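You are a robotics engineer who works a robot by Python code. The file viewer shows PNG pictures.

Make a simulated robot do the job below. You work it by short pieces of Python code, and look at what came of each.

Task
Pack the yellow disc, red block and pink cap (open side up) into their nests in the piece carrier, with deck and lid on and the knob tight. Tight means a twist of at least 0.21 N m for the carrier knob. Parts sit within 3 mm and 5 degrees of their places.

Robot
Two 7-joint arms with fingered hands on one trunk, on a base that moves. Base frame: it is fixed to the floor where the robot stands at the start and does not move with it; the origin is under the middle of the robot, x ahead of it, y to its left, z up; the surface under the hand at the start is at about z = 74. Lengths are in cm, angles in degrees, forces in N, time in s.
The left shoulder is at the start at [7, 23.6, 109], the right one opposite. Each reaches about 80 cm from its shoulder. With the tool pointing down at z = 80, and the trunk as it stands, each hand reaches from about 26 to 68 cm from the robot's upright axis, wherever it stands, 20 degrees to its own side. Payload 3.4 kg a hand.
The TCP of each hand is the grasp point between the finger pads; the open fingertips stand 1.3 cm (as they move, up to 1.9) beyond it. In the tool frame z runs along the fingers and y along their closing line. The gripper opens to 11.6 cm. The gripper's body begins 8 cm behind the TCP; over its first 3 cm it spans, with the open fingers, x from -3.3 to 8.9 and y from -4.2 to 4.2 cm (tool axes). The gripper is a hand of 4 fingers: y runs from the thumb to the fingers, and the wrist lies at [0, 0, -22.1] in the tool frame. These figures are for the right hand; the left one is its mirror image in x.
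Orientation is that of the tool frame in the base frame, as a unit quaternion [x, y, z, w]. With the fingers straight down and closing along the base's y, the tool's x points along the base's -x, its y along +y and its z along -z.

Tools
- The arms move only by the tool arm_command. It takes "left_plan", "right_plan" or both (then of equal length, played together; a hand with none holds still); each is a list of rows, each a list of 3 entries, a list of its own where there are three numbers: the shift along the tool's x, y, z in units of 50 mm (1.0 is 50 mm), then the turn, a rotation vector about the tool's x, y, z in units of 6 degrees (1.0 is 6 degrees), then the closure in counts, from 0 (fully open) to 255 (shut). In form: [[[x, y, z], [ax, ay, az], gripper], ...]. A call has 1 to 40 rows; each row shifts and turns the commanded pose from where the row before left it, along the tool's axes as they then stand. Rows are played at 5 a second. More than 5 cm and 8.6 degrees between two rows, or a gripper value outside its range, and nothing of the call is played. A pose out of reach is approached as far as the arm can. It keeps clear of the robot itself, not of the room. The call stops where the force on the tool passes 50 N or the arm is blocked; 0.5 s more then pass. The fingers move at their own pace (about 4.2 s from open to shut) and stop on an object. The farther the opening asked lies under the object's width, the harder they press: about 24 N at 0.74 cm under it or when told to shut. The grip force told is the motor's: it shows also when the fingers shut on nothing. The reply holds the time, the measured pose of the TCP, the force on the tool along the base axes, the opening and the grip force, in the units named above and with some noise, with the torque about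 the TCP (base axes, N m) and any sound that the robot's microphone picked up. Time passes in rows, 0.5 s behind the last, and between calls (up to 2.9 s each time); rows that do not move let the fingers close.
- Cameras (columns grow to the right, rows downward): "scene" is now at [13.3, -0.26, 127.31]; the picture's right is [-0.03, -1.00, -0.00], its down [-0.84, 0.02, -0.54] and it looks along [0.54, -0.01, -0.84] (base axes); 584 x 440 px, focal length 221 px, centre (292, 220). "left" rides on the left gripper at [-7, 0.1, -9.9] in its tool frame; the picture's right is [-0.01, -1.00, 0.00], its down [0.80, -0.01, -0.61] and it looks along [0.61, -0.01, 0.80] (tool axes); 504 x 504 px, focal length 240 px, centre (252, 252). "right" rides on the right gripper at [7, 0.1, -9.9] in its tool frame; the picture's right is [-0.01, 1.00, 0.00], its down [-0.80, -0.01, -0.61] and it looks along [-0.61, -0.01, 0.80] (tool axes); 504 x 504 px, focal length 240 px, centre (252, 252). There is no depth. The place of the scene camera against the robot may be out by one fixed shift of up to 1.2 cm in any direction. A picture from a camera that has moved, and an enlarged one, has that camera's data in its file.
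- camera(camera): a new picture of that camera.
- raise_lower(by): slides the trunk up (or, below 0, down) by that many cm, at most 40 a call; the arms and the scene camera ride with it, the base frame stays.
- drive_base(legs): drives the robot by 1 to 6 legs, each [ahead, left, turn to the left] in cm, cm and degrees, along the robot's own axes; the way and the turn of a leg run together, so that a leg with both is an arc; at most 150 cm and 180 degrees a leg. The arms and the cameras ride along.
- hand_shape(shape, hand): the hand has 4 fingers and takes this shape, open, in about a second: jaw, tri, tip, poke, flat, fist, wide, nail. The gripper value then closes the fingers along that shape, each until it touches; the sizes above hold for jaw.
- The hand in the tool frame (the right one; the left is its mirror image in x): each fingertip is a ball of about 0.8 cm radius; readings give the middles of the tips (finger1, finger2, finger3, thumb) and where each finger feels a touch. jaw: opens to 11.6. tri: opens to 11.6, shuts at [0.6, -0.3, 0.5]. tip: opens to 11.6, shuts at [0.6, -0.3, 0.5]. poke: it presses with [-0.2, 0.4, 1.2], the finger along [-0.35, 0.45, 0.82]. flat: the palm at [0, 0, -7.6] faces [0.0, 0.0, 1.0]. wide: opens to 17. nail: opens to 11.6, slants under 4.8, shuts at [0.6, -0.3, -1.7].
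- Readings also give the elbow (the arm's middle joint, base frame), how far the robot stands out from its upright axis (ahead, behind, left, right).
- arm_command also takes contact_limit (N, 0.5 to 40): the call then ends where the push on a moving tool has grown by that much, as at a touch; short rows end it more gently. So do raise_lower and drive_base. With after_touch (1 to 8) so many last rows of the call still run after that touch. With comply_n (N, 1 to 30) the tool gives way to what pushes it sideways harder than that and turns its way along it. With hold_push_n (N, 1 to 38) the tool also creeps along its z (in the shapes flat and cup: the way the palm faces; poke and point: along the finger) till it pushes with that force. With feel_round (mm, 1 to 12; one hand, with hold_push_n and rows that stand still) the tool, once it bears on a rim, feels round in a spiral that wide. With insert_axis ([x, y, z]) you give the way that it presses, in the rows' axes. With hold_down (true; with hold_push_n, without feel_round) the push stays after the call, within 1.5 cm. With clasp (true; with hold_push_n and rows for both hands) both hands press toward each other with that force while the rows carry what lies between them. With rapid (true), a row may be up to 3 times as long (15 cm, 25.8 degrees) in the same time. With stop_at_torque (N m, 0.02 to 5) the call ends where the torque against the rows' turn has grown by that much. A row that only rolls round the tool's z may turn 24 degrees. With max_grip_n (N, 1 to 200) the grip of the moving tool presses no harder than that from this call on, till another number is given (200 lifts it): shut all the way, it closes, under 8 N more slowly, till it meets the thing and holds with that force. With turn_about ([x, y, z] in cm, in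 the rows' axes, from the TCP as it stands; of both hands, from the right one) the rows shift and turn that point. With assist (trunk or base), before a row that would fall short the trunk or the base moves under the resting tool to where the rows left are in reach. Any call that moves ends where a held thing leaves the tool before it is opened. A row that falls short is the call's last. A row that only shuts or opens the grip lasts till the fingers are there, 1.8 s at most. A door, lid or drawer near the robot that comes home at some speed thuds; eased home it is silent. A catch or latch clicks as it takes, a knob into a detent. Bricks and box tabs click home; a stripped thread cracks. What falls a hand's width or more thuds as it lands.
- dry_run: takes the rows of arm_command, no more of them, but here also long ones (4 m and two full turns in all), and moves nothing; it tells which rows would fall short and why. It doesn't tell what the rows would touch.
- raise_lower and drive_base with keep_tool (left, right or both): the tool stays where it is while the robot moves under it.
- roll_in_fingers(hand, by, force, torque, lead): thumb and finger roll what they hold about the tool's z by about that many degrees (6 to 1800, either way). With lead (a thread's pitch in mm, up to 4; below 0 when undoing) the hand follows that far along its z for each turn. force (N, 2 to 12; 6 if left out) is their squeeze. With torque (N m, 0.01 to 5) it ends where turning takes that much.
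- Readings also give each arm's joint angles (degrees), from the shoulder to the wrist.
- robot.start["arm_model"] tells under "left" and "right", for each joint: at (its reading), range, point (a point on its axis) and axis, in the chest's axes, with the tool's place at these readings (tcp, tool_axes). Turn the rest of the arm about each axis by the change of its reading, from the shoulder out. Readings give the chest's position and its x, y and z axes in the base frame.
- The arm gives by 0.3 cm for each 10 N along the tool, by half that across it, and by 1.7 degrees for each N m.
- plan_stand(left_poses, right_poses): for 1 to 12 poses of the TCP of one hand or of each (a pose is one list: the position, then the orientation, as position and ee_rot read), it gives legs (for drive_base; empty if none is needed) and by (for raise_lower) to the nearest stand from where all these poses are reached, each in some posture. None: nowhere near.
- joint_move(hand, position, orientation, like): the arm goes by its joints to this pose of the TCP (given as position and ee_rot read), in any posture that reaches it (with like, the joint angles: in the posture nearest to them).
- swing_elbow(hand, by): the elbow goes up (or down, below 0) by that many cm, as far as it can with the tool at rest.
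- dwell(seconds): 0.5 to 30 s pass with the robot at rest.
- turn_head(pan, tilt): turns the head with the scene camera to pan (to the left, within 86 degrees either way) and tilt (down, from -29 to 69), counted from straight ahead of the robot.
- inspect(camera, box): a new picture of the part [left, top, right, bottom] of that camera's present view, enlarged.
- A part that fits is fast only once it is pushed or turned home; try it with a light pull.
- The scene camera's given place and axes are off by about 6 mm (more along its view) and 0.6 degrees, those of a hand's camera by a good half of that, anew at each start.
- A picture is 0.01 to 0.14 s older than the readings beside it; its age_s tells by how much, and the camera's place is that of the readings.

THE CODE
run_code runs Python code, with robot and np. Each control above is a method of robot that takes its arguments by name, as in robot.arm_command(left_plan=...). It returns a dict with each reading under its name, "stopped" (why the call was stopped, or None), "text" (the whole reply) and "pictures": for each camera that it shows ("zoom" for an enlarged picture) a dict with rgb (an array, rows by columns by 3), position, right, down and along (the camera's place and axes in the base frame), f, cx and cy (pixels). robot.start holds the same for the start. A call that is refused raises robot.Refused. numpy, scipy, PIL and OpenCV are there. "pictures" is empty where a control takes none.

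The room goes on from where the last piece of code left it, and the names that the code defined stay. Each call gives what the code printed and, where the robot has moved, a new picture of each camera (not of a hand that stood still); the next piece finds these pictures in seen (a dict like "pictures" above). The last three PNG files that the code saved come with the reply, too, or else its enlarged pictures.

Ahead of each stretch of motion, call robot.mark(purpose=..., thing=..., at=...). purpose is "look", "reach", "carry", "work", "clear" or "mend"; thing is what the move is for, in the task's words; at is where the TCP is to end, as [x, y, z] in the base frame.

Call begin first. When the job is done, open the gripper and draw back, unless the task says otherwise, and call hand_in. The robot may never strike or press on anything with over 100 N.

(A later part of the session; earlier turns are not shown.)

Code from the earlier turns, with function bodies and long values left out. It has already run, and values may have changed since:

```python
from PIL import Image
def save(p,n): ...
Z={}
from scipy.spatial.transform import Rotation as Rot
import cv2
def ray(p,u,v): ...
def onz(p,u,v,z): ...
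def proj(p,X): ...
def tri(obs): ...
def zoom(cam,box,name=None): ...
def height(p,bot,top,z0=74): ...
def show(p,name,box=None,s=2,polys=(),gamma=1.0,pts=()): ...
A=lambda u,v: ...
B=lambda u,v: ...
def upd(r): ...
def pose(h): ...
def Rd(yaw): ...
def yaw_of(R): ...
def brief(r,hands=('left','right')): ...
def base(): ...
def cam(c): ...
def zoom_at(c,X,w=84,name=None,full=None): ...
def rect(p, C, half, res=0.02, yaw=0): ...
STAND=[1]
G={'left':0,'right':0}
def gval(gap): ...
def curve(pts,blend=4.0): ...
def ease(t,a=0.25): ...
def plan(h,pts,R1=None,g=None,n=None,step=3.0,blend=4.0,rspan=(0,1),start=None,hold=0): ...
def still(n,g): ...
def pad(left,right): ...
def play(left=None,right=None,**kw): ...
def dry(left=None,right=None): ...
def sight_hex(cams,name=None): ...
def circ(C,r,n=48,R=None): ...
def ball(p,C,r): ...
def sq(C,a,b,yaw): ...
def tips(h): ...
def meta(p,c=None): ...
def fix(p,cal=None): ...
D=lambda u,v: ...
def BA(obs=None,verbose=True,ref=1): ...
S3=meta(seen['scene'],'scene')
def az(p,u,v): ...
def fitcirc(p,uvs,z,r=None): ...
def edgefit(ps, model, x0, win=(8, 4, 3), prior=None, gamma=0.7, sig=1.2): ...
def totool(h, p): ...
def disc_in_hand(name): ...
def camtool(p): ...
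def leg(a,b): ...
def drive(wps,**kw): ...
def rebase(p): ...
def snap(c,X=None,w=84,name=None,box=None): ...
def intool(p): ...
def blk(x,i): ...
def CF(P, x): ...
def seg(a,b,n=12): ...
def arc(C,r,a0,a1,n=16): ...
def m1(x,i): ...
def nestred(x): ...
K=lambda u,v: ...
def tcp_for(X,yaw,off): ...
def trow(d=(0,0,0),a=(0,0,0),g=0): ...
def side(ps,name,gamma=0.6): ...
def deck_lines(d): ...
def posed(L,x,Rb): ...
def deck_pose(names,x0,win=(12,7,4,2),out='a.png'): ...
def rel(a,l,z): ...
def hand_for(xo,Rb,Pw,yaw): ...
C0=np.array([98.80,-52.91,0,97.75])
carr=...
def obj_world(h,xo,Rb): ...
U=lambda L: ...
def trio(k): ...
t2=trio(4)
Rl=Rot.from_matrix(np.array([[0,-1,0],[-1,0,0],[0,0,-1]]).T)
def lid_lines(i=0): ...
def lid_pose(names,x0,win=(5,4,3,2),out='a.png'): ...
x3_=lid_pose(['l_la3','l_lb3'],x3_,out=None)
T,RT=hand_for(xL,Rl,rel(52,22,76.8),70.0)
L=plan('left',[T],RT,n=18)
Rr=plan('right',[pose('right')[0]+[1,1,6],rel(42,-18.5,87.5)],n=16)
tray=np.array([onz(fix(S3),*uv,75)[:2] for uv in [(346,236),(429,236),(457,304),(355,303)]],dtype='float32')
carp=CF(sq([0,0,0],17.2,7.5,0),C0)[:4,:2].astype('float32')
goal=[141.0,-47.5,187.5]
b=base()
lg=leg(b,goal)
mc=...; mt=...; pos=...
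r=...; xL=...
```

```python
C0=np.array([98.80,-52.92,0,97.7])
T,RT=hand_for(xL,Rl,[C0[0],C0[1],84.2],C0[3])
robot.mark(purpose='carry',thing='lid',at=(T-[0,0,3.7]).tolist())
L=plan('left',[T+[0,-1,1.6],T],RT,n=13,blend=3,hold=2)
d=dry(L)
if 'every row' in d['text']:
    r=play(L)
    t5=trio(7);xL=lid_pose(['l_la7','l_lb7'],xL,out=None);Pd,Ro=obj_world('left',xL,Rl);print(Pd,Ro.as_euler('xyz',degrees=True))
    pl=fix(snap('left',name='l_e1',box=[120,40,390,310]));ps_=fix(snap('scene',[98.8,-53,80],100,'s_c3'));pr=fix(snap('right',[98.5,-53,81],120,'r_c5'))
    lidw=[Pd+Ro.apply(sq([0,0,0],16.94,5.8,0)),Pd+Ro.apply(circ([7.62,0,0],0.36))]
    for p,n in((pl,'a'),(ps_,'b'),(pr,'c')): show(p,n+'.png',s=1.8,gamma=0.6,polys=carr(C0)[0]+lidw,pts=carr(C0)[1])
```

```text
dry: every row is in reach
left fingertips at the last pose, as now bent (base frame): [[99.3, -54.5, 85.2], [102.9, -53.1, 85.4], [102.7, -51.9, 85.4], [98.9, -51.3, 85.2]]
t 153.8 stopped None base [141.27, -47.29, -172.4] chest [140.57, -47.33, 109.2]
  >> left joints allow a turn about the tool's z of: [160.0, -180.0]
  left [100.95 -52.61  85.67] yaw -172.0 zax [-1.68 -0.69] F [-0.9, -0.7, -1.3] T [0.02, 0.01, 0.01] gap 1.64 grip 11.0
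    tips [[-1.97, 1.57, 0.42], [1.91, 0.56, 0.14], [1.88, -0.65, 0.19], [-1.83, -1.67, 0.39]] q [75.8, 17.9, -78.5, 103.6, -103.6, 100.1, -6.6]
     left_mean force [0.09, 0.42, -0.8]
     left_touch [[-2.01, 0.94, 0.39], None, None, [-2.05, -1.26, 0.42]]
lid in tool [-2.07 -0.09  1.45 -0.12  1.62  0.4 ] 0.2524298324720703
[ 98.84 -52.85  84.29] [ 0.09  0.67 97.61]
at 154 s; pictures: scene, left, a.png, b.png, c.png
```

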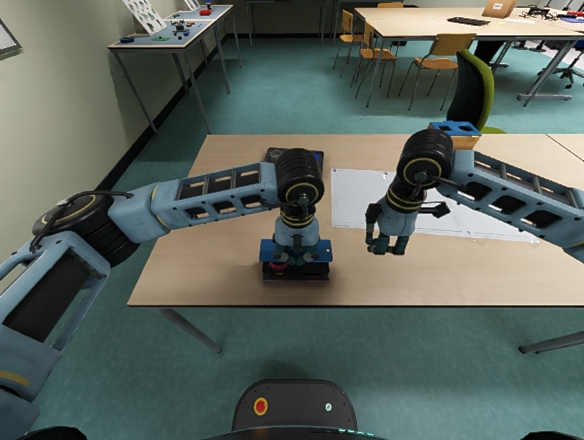

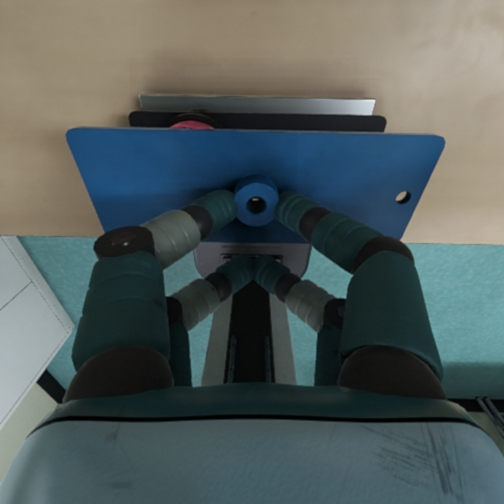

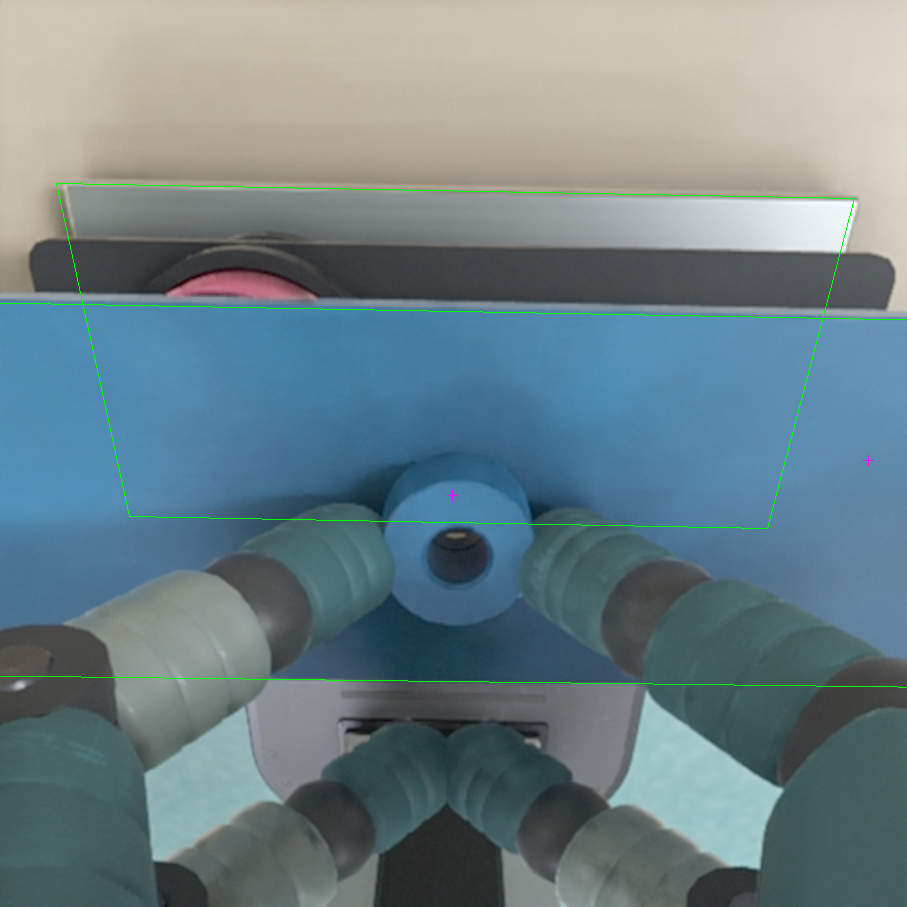

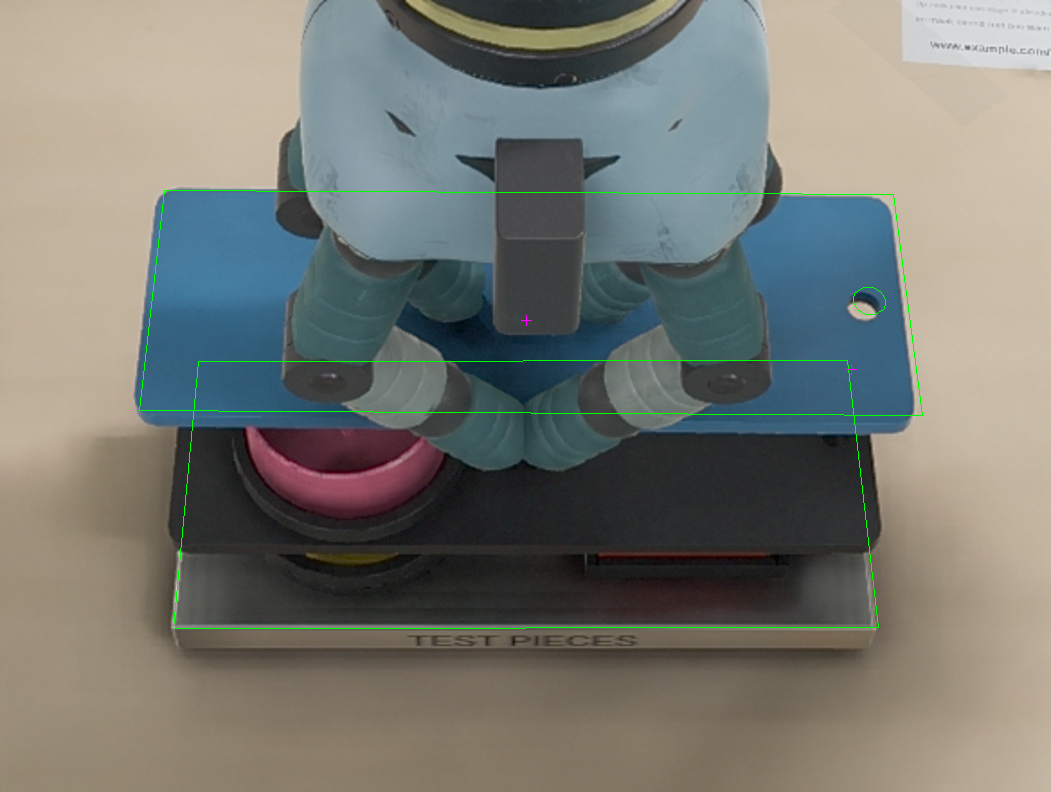

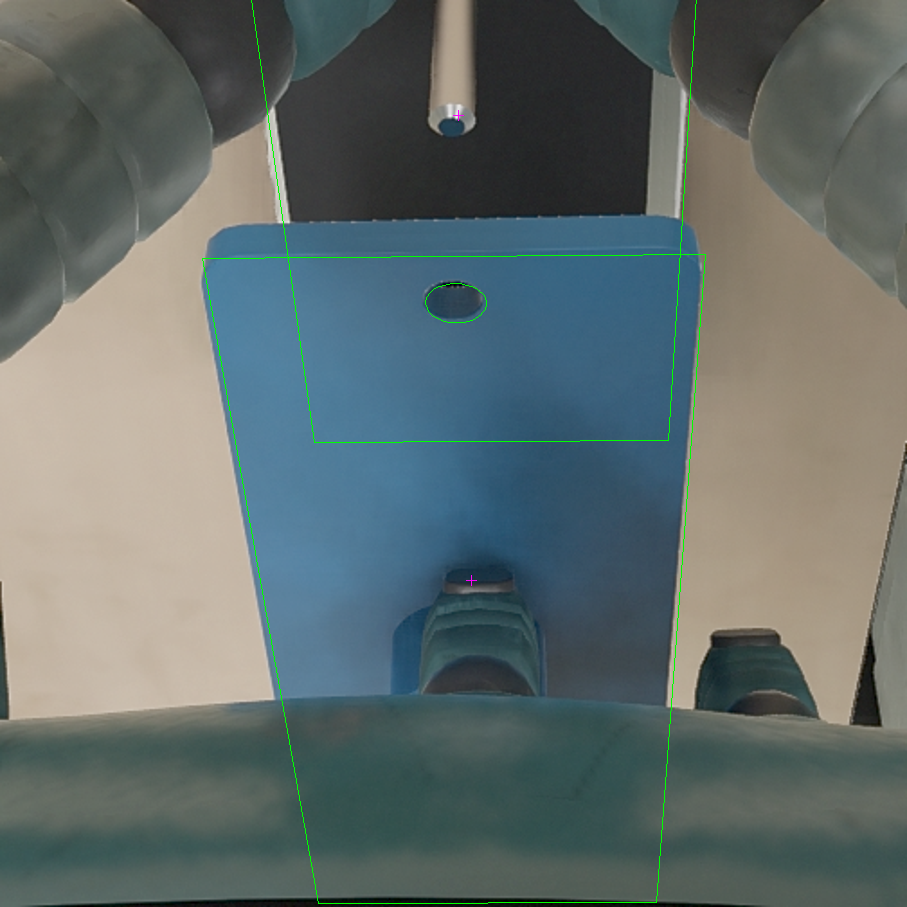

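```python
P,R=pose('left');d=np.array([-0.07,0,-0.25])
r=play(plan('left',[P+d],n=2)+plan('left',[P+d+[0,0,-3.9]],n=16,start=(P+d,R),hold=1),contact_limit=3.5)
t5=trio(8);xL=lid_pose(['l_la8','l_lb8'],xL,out=None);Pd,Ro=obj_world('left',xL,Rl);print(Pd,Ro.as_euler('xyz',degrees=True))
ps_=fix(snap('scene',[98.8,-53,80],100,'s_c3'));pr=fix(snap('right',[98.5,-53,81],120,'r_c5'))
for p,n in((t5[0],'a'),(ps_,'b'),(pr,'c')): show(p,n+'.png',s=1.6,gamma=0.6)
```

```text
t 157.6 stopped stopped in row 16 (left hand): the force on the tool changed by as much as was asked; the commanded pose now lies on the row's line, as far along as the tool got base [141.27, -47.28, -172.4] chest [140.56, -47.31, 109.19]
  >> left joints allow a turn about the tool's z of: [160.0, -190.0]
  >> stopped in row 16 (left hand): the force on the tool changed by as much as was asked; the commanded pose now lies on the row's line, as far along as the tool got
  left [100.9  -52.74  82.25] yaw -172.1 zax [-1.68 -0.69] F [-0.1, 1.7, -0.1] T [0.01, 0.0, -0.04] gap 1.64 grip 10.9
    tips [[-1.97, 1.57, 0.42], [1.91, 0.56, 0.14], [1.88, -0.65, 0.19], [-1.95, -1.7, 0.42]] q [73.0, 18.4, -81.5, 102.9, -107.0, 96.5, -7.4]
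     left_touch [[-2.02, 1.05, 0.4], None, None, [-2.0, -1.26, 0.39]]
lid in tool [-2.08 -0.09  1.45  0.33  1.63 -0.26] 0.25379415296654095
[ 98.85 -52.91  80.85] [ 0.06  0.12 98.2 ]
at 158 s; pictures: scene, left, a.png, b.png, c.png
```

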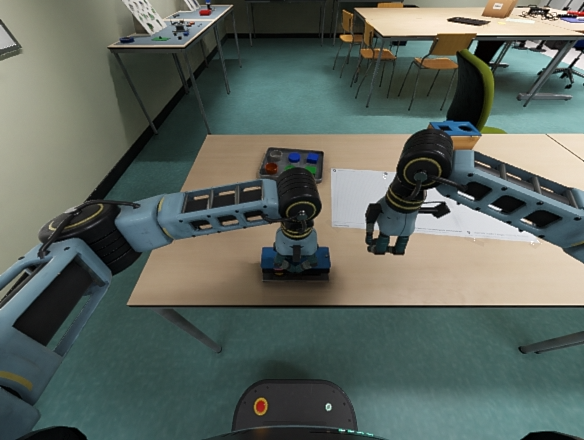

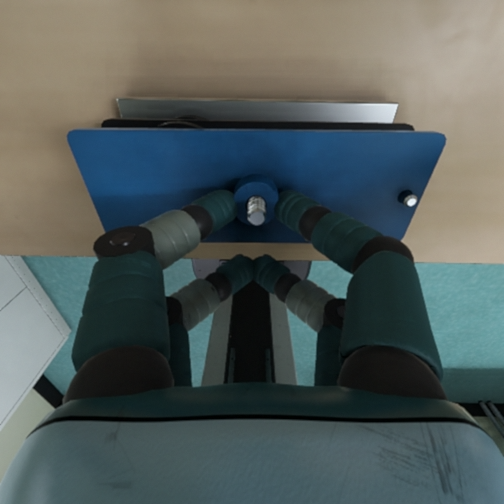

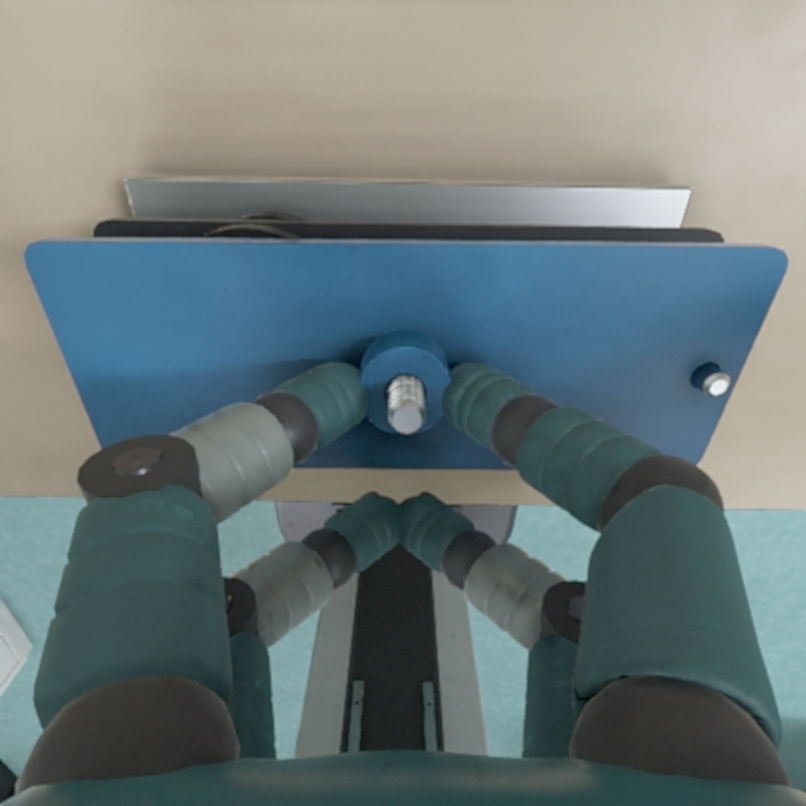

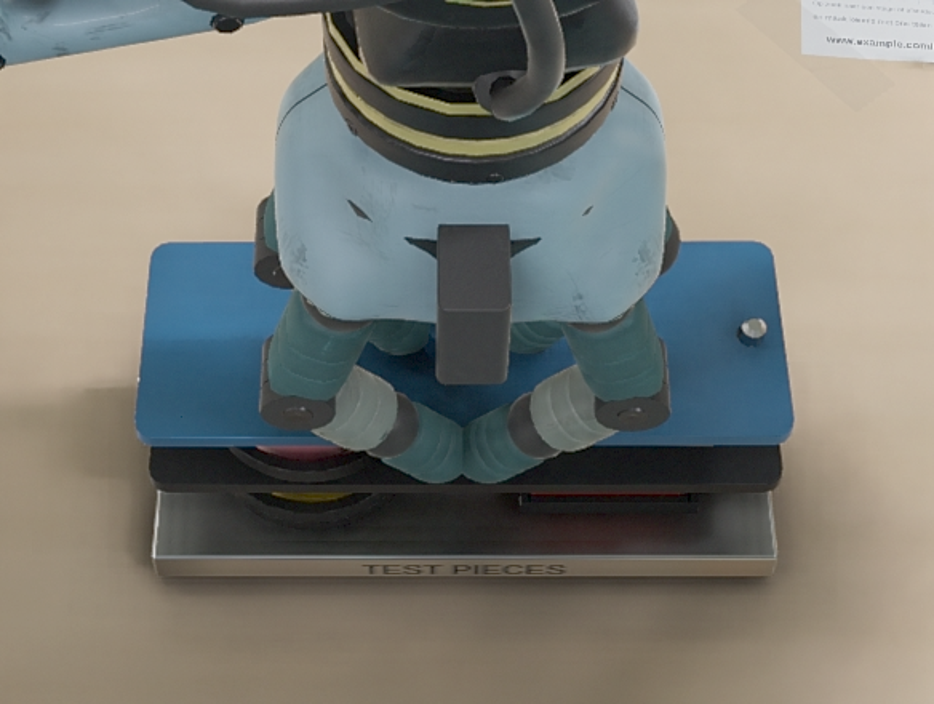

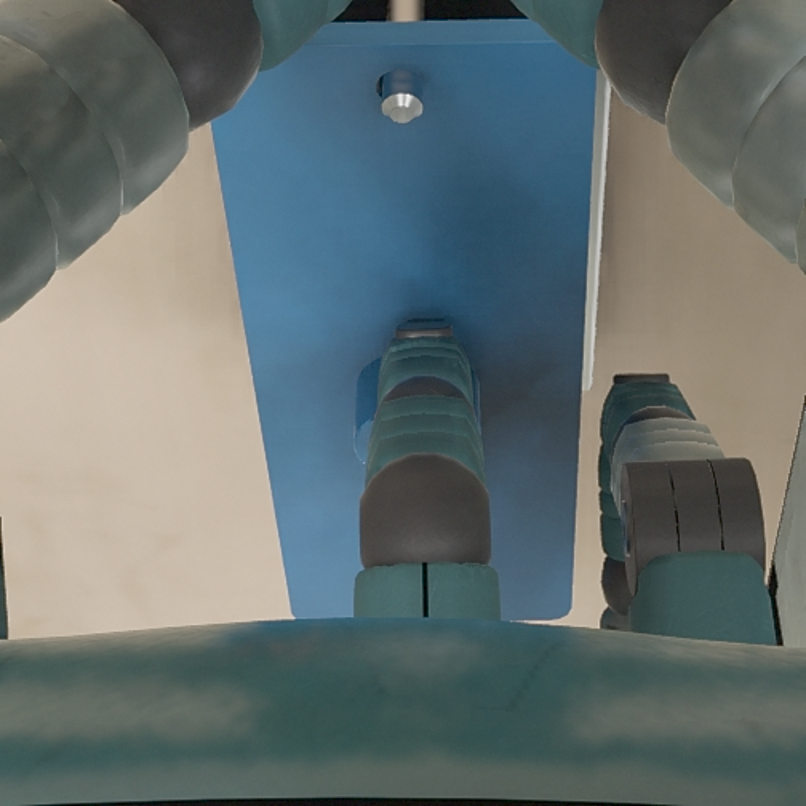

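```python
P,R=pose('left')
r=play(plan('left',[P+[0,0.04,-0.55]],n=5,hold=1),contact_limit=5,comply_n=2)
robot.mark(purpose='clear',thing='lid',at=rel(42,22,88).tolist())
r=play(still(4,gval(3.4)))
t5=trio(9);xL2=lid_pose(['l_la9','l_lb9'],xL,win=(10,6,4,2),out='a.png');Pd,Ro=obj_world('left',xL2,Rl);print(Pd,Ro.as_euler('xyz',degrees=True))
pr=fix(snap('right',[98.5,-53,81],120,'r_c5'));show(pr,'c.png',s=1.6,gamma=0.6)
```

```text
t 158.8 stopped stopped in row 4 (left hand): the force on the tool changed by as much as was asked; the commanded pose now lies on the row's line, as far along as the tool got base [141.27, -47.29, -172.4] chest [140.55, -47.31, 109.19]
  >> left joints allow a turn about the tool's z of: [160.0, -190.0]
  >> stopped in row 4 (left hand): the force on the tool changed by as much as was asked; the commanded pose now lies on the row's line, as far along as the tool got
  left [100.91 -52.73  82.25] yaw -172.1 zax [-1.68 -0.69] F [-0.2, 1.0, 0.2] T [0.02, -0.01, -0.05] gap 1.64 grip 11.2
    tips [[-1.97, 1.57, 0.42], [1.91, 0.56, 0.14], [1.88, -0.65, 0.19], [-1.95, -1.7, 0.42]] q [73.0, 18.5, -81.5, 103.0, -107.0, 96.5, -7.4]
     left_touch [[-2.02, 1.02, 0.35], None, None, [-2.03, -1.19, 0.43]]
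t 160.8 stopped None base [141.27, -47.29, -172.4] chest [140.59, -47.34, 109.2]
  >> left joints allow a turn about the tool's z of: [160.0, -190.0]
  left [100.94 -52.77  82.26] yaw -172.0 zax [-1.68 -0.69] F [0.6, -0.4, 2.0] T [0.04, 0.03, -0.01] gap 3.36 grip 0.0
    tips [[-1.84, 2.58, 0.48], [1.86, 2.41, 0.55], [1.88, -2.45, 0.42], [-1.94, -2.52, 0.46]] q [73.0, 18.5, -81.5, 103.0, -107.1, 96.5, -7.3]
     left_mean force [-0.06, -0.06, 0.72]
     left_touch [[-1.37, 2.81, 1.39], None, None, [-1.36, -2.78, 1.36]]
lid in tool [-2.08 -0.11  1.48  1.21  1.22 -0.78] 0.24883385847862718
[ 98.88 -52.92  80.83] [ 0.51 -0.77 98.79]
at 161 s; pictures: scene, left, a.png, r_c5.png, c.png
```

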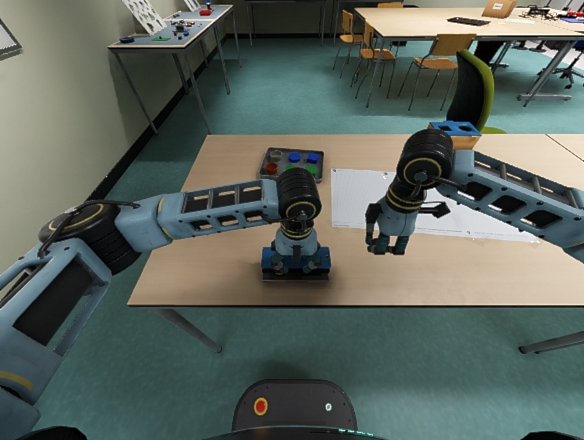

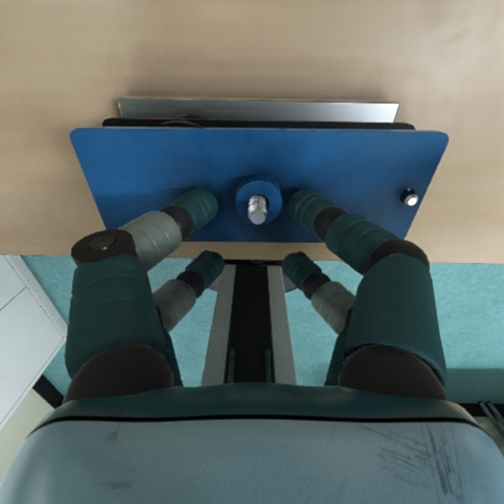

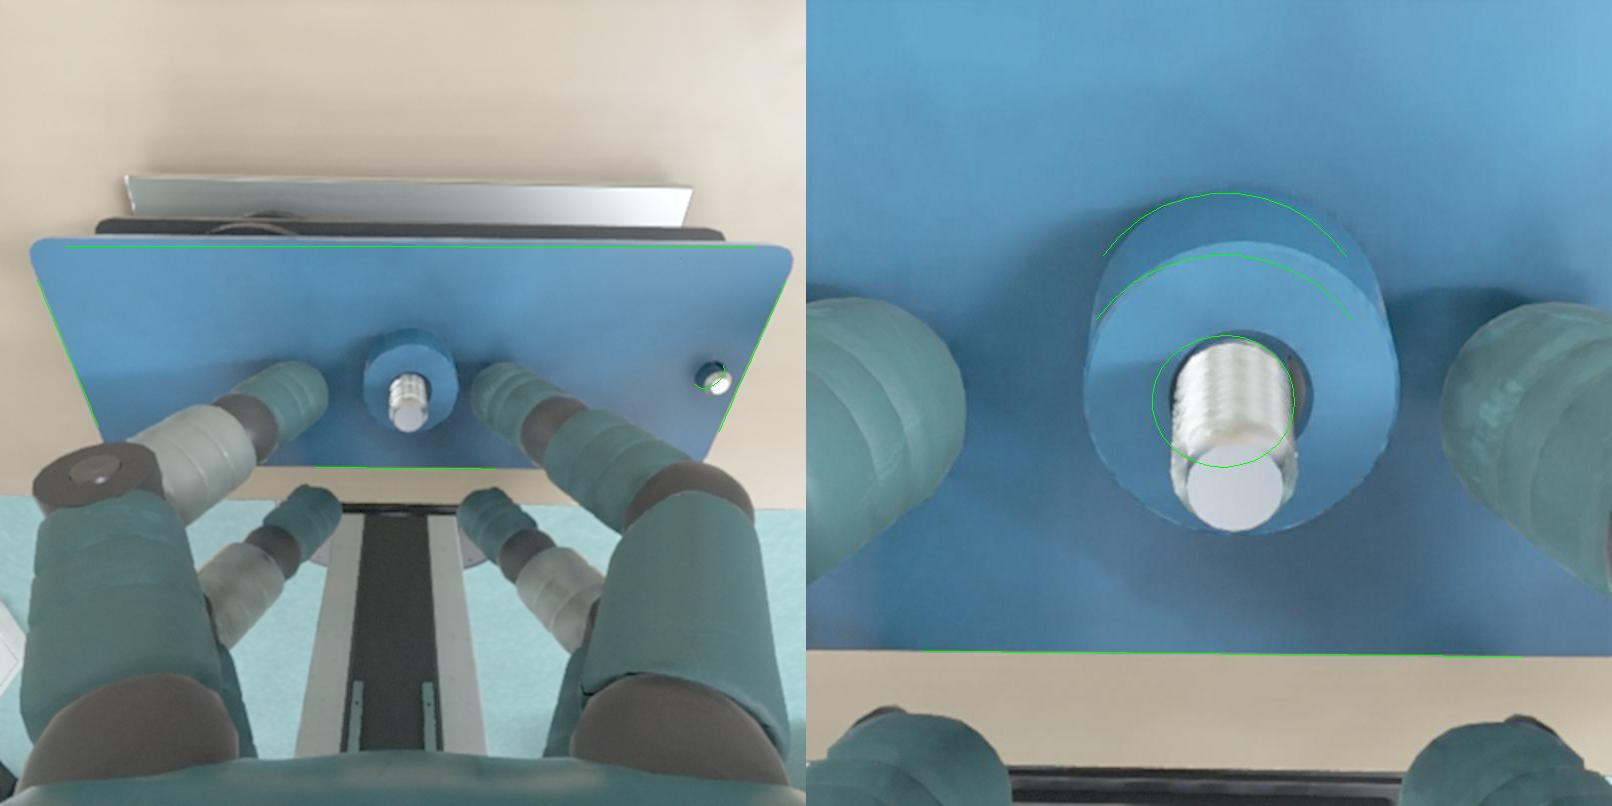

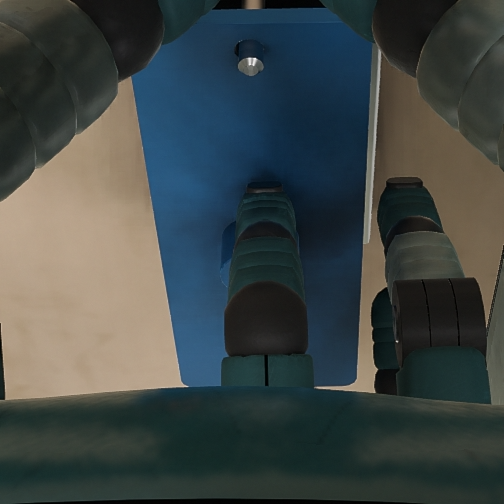

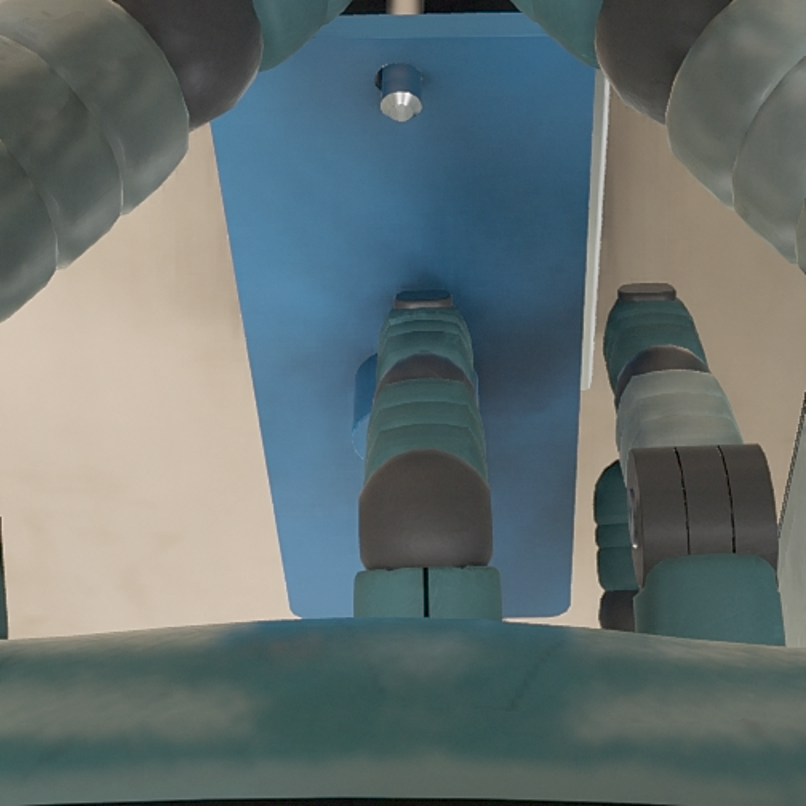

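```python
def plan_spin(h,pts,dyaw,g,n,blend=3,a=0.15,hold=0,level=True):
    p,R=pose(h); f,L=curve([p]+list(pts),blend); y0=yaw_of(R); rv=(Rd(y0)*R.inv()).as_rotvec()*level
    rows=[];pp,RR=p,R
    for i in range(1,n+1):
        e=ease(i/n,a); q=f(e); Q=Rot.from_euler('z',dyaw*e,degrees=True)*Rot.from_rotvec(rv*e)*R
        rows.append([(RR.inv().apply(q-pp)/5).tolist(),(np.degrees((RR.inv()*Q).as_rotvec())/6).tolist(),float(g)]); pp,RR=q,Q
    return rows+still(hold,g)
def knob_in_hand(p,x0=(0,0,-0.22)):
    q=fix(intool(p))
    m=lambda x,i:[arc(x[:3],1.58,70,125,12),arc(x[:3],1.58,235,290,12),arc(x[:3],1.575,172,188,6),circ(x[:3],0.505,24)]
    x,e=edgefit([q],m,x0,win=(8,4,3),gamma=0.4,sig=1.0);print('knob in tool',x,e);return x
KN=knob_in_hand(Z['r_k5'])
P,R=pose('left')
robot.mark(purpose='carry',thing='knob',at=[98.8,-52.9,84.6])
L=plan('left',[P+[0,0,4.5],rel(43,26,89)],-82.4,gval(5.0),n=20,blend=2,rspan=(0.17,1))
Rr=plan_spin('right',[[98.75,-52.4,87],[98.8,-52.9,85.5]],230,G['right'],34,hold=2)
d=dry(L,Rr)
if 'every row' in d['text']:
    r=play(L,Rr)
    pr=fix(snap('right',name='r_f1',box=[60,20,440,400]));ps_=fix(snap('scene',[98.8,-53,81],100,'s_c3'));pl=fix(snap('left',[98.8,-53,82.5],84,'l_c5'))
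    KN=knob_in_hand(snap('right',name='r_k10',box=[189,170,309,290]))
    P,R=pose('right');Kw=P+R.apply(KN);print(Kw)
    for p,n in((pr,'a'),(ps_,'b'),(pl,'c')): show(p,n+'.png',s=1.8,gamma=0.55,polys=carr(C0)[0]+[circ(Kw,1.58)],pts=carr(C0)[1])
```

```text
knob in tool [ 0.04 -0.01 -0.31] 0.4152014265084696
dry: every row is in reach
left fingertips at the last pose, as now bent (base frame): [[104.7, -80.3, 88.3], [104.1, -76.6, 88.4], [99.2, -77.2, 88.5], [99.7, -81.0, 88.4]]
right fingertips at the last pose, as now bent (base frame): [[99.9, -54.7, 85.2], [96.7, -52.6, 85.2], [97.8, -51.0, 85.2], [100.9, -53.2, 85.2]]
t 168.9 stopped None base [141.27, -47.29, -172.4] chest [140.74, -47.51, 109.28]
  >> left joints allow a turn about the tool's z of: [220.0, -120.0]
  >> right joints allow a turn about the tool's z of: [330.0, -20.0]
  left [101.88 -78.76  88.93] yaw -82.6 zax [-0.15 -0.17] F [0.0, 0.4, -0.7] T [-0.03, -0.01, 0.0] gap 4.99 grip 0.1
    tips [[-1.9, 3.37, 0.4], [1.84, 3.32, 0.48], [1.88, -3.36, 0.45], [-1.71, -3.26, 0.53]] q [74.2, 64.0, -68.4, 115.7, -93.4, 99.4, 50.0]
     left_mean force [0.05, -0.02, -0.32]
  right [ 98.8  -52.95  85.64] yaw 147.2 zax [0.14 0.08] F [0.4, 1.0, -0.7] T [0.0, 0.03, -0.01] gap 0.8 grip 11.3
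    tips [[1.9, 0.91, 0.3], [-1.87, 0.86, 0.32], [-1.94, -1.01, 0.27], [1.88, -0.8, 0.3]] q [82.1, 17.9, -84.2, 97.5, -97.1, 94.4, -150.9]
     right_mean force [0.03, -0.08, -0.09]
     right_touch [[1.4, 0.62, 0.32], [-1.41, 0.61, 0.22], [-1.43, -0.77, 0.28], [1.49, -0.61, 0.29]]
knob in tool [ 0.05 -0.   -0.32] 0.4072283917977129
[ 98.85 -52.92  85.88]
at 169 s; pictures: scene, right, left, a.png, b.png, c.png
```

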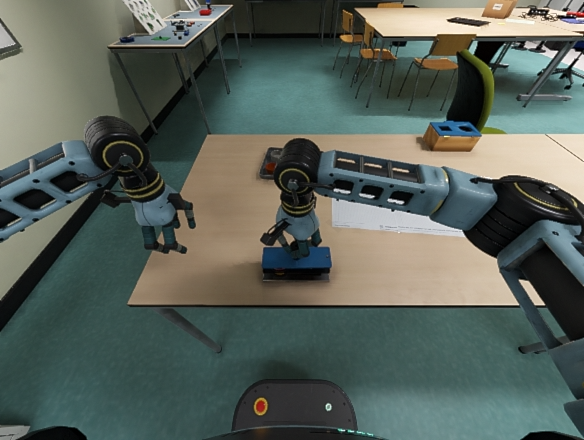

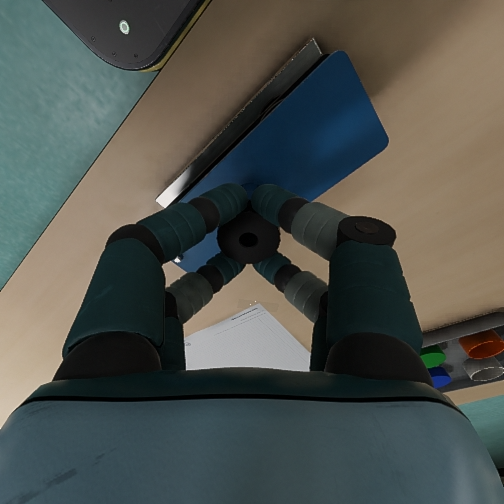

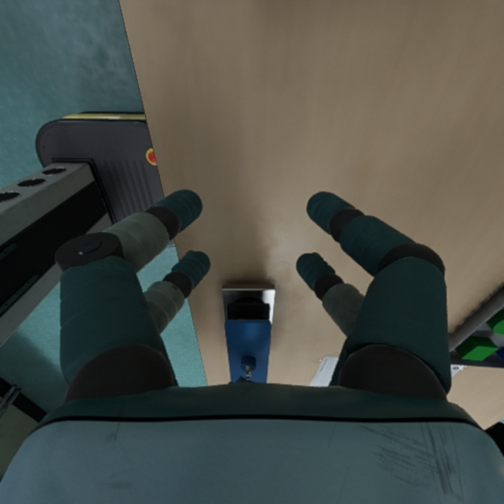

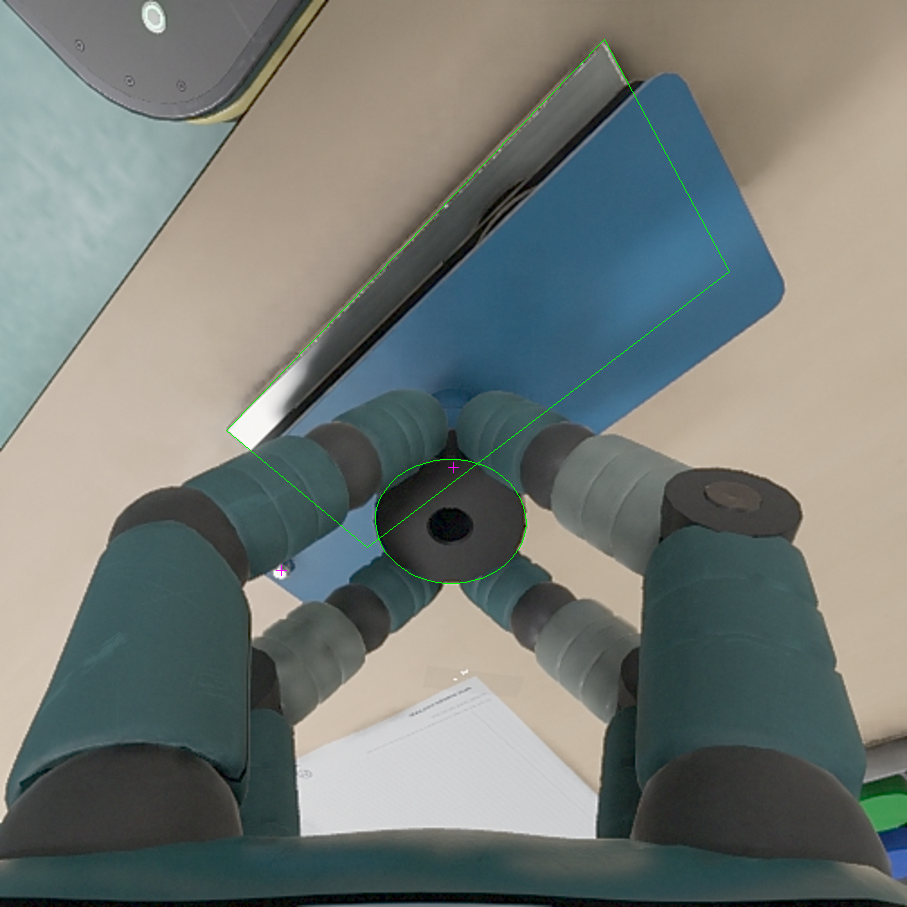

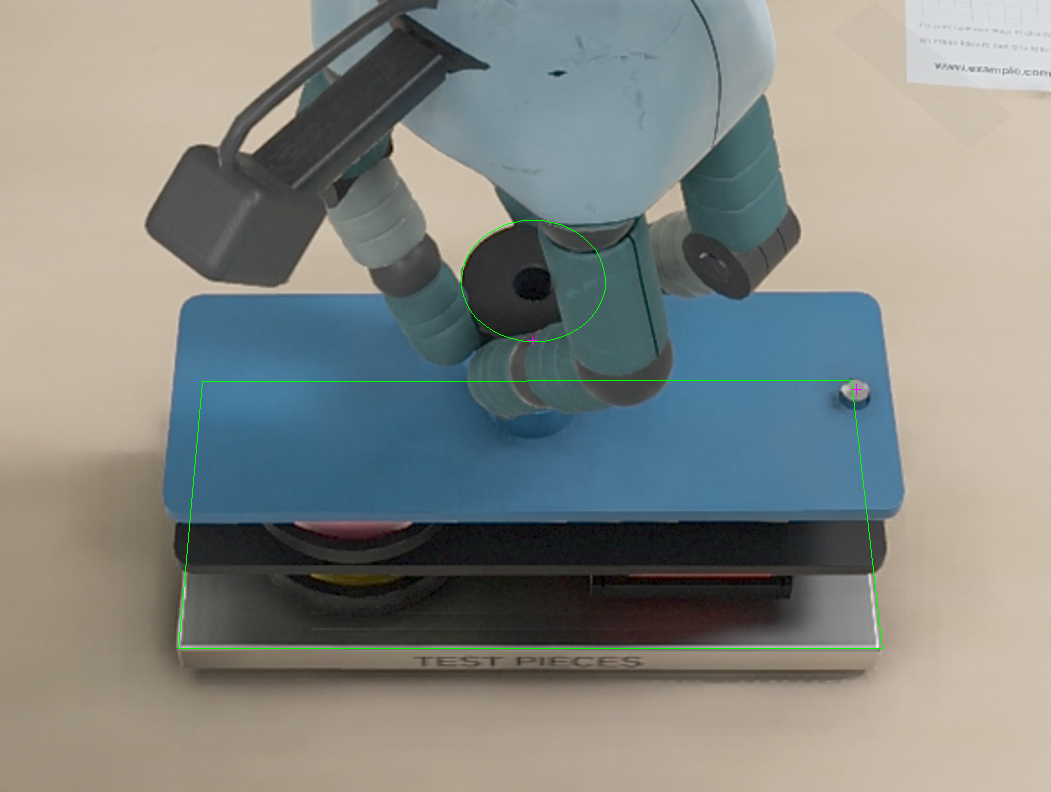

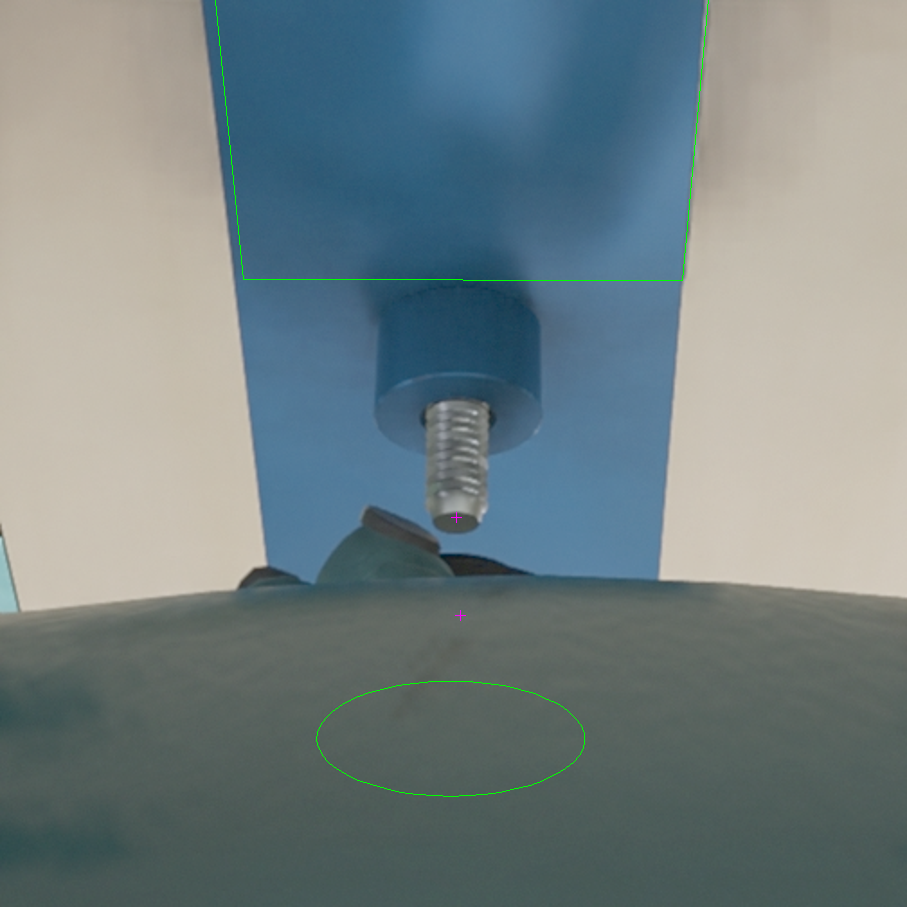

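```python
P,R=pose('right');d=np.array([-0.05,0,-0.4])
r=play(None,plan('right',[P+d],n=2)+plan('right',[P+d+[0,0,-1.9]],n=12,start=(P+d,R),hold=1),contact_limit=3.5)
def knobview(k):
    a=snap('right',name='r_k%d'%k,box=[189,170,309,290]);KN=knob_in_hand(a)
    pl=fix(snap('left',[98.8,-53,82.5],84,'l_k%d'%k));ps_=fix(snap('scene',[98.8,-53,81],100,'s_k%d'%k))
    P,R=pose('right');print('knob top',P+R.apply(KN))
    side([a,pl],'a.png',0.5);show(ps_,'b.png',s=1.3,gamma=0.6,polys=carr(C0)[0],pts=carr(C0)[1])
knobview(11)
```

```text
t 171.7 stopped stopped in row 12 (right hand): the force on the tool changed by as much as was asked; the commanded pose now lies on the row's line, as far along as the tool got base [141.27, -47.29, -172.4] chest [140.73, -47.53, 109.27]
  >> right joints allow a turn about the tool's z of: [330.0, -20.0]
  >> stopped in row 12 (right hand): the force on the tool changed by as much as was asked; the commanded pose now lies on the row's line, as far along as the tool got
  right [ 98.7  -52.9   83.93] yaw 147.2 zax [0.14 0.08] F [-1.0, -1.1, -0.6] T [0.02, 0.01, 0.0] gap 0.81 grip 10.8
    tips [[1.9, 0.91, 0.3], [-1.87, 0.86, 0.32], [-1.94, -1.01, 0.27], [1.88, -0.8, 0.3]] q [80.8, 17.9, -85.5, 97.2, -98.5, 92.8, -151.1]
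     right_touch [[1.38, 0.59, 0.31], [-1.37, 0.61, 0.3], [-1.38, -0.66, 0.31], [1.5, -0.61, 0.26]]
knob in tool [ 0.02 -0.   -0.29] 0.6317192214788232
knob top [ 98.78 -52.89  84.19]
at 172 s; pictures: scene, right, s_k11.png, a.png, b.png
```

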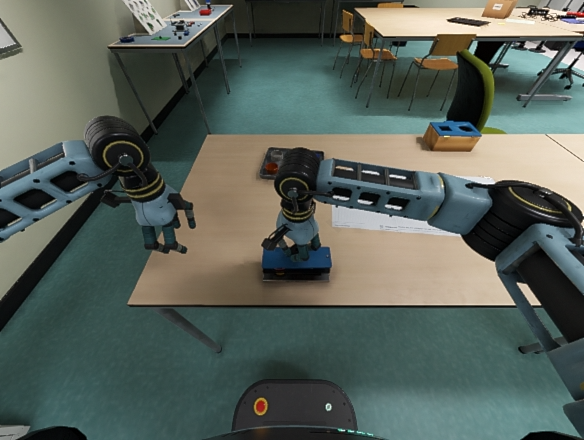

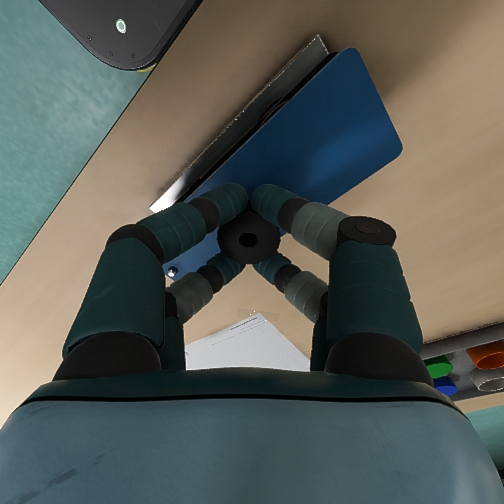

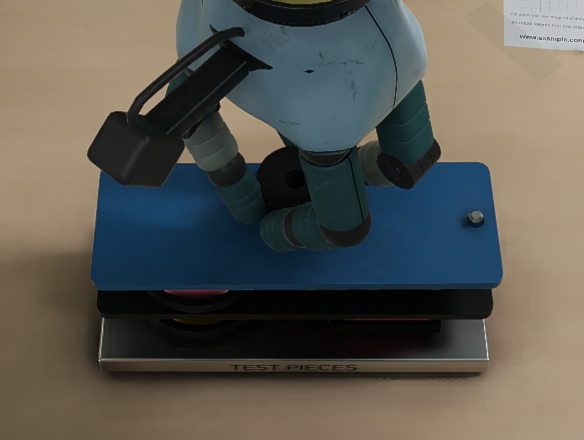

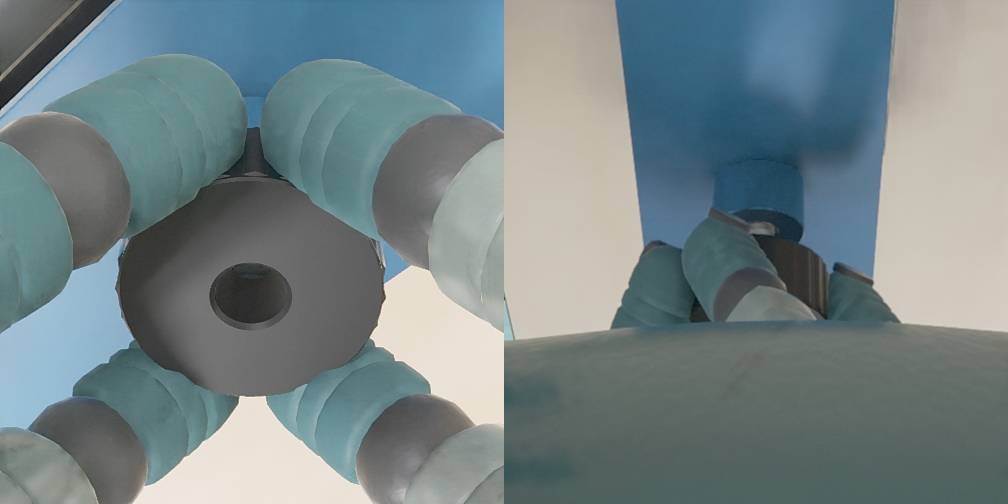

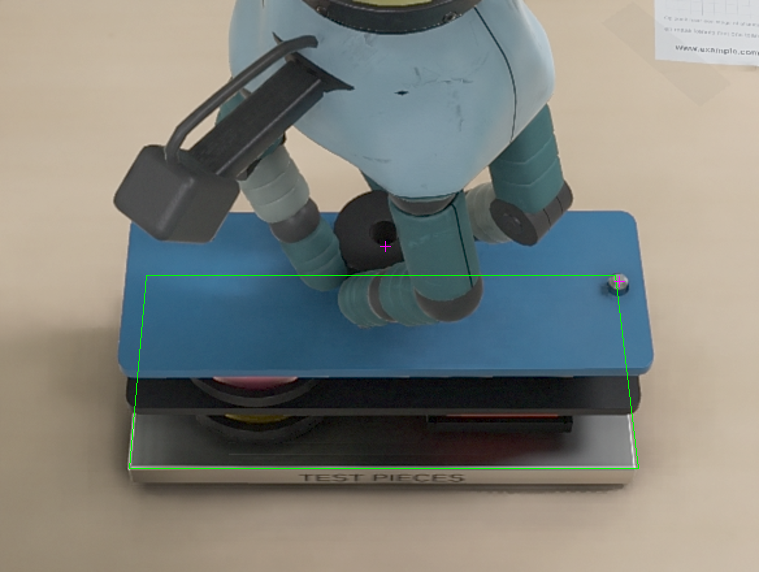

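```python
robot.mark(purpose='work',thing='knob',at=[98.8,-52.9,83.5])
def spin(total,rate,g,dz=0.0):
    n=int(np.ceil(abs(total)/rate))+1; w=np.ones(n); w[0]=w[-1]=0.5; w/=w.sum()
    return [trow((0,0,dz*k),(0,0,total*k),g) for k in w]
r=play(None,still(2,G['right'])+spin(315,14,G['right']),hold_push_n=3,stop_at_torque=0.15)
knobview(12)
```

```text
t 177.6 stopped None base [141.27, -47.29, -172.4] chest [140.77, -47.53, 109.28]
  >> right joints allow a turn about the tool's z of: [10.0, -330.0]
  right [ 98.87 -52.9   83.88] yaw -167.6 zax [0.1  0.13] F [1.0, -0.7, 0.5] T [-0.03, 0.04, 0.03] gap 0.82 grip 10.5
    tips [[1.9, 0.91, 0.3], [-1.87, 0.86, 0.32], [-1.94, -1.01, 0.27], [1.88, -0.8, 0.3]] q [63.5, 13.9, -67.3, 97.1, -114.8, 107.5, 159.2]
     right_touch [[1.32, 0.54, 0.39], [-1.4, 0.72, 0.32], [-1.35, -0.72, 0.29], [1.53, -0.5, 0.28]]
knob in tool [-0.03 -0.01 -0.25] 0.4534748687639229
knob top [ 98.86 -52.88  84.11]
at 178 s; pictures: scene, right, s_k12.png, a.png, b.png
```

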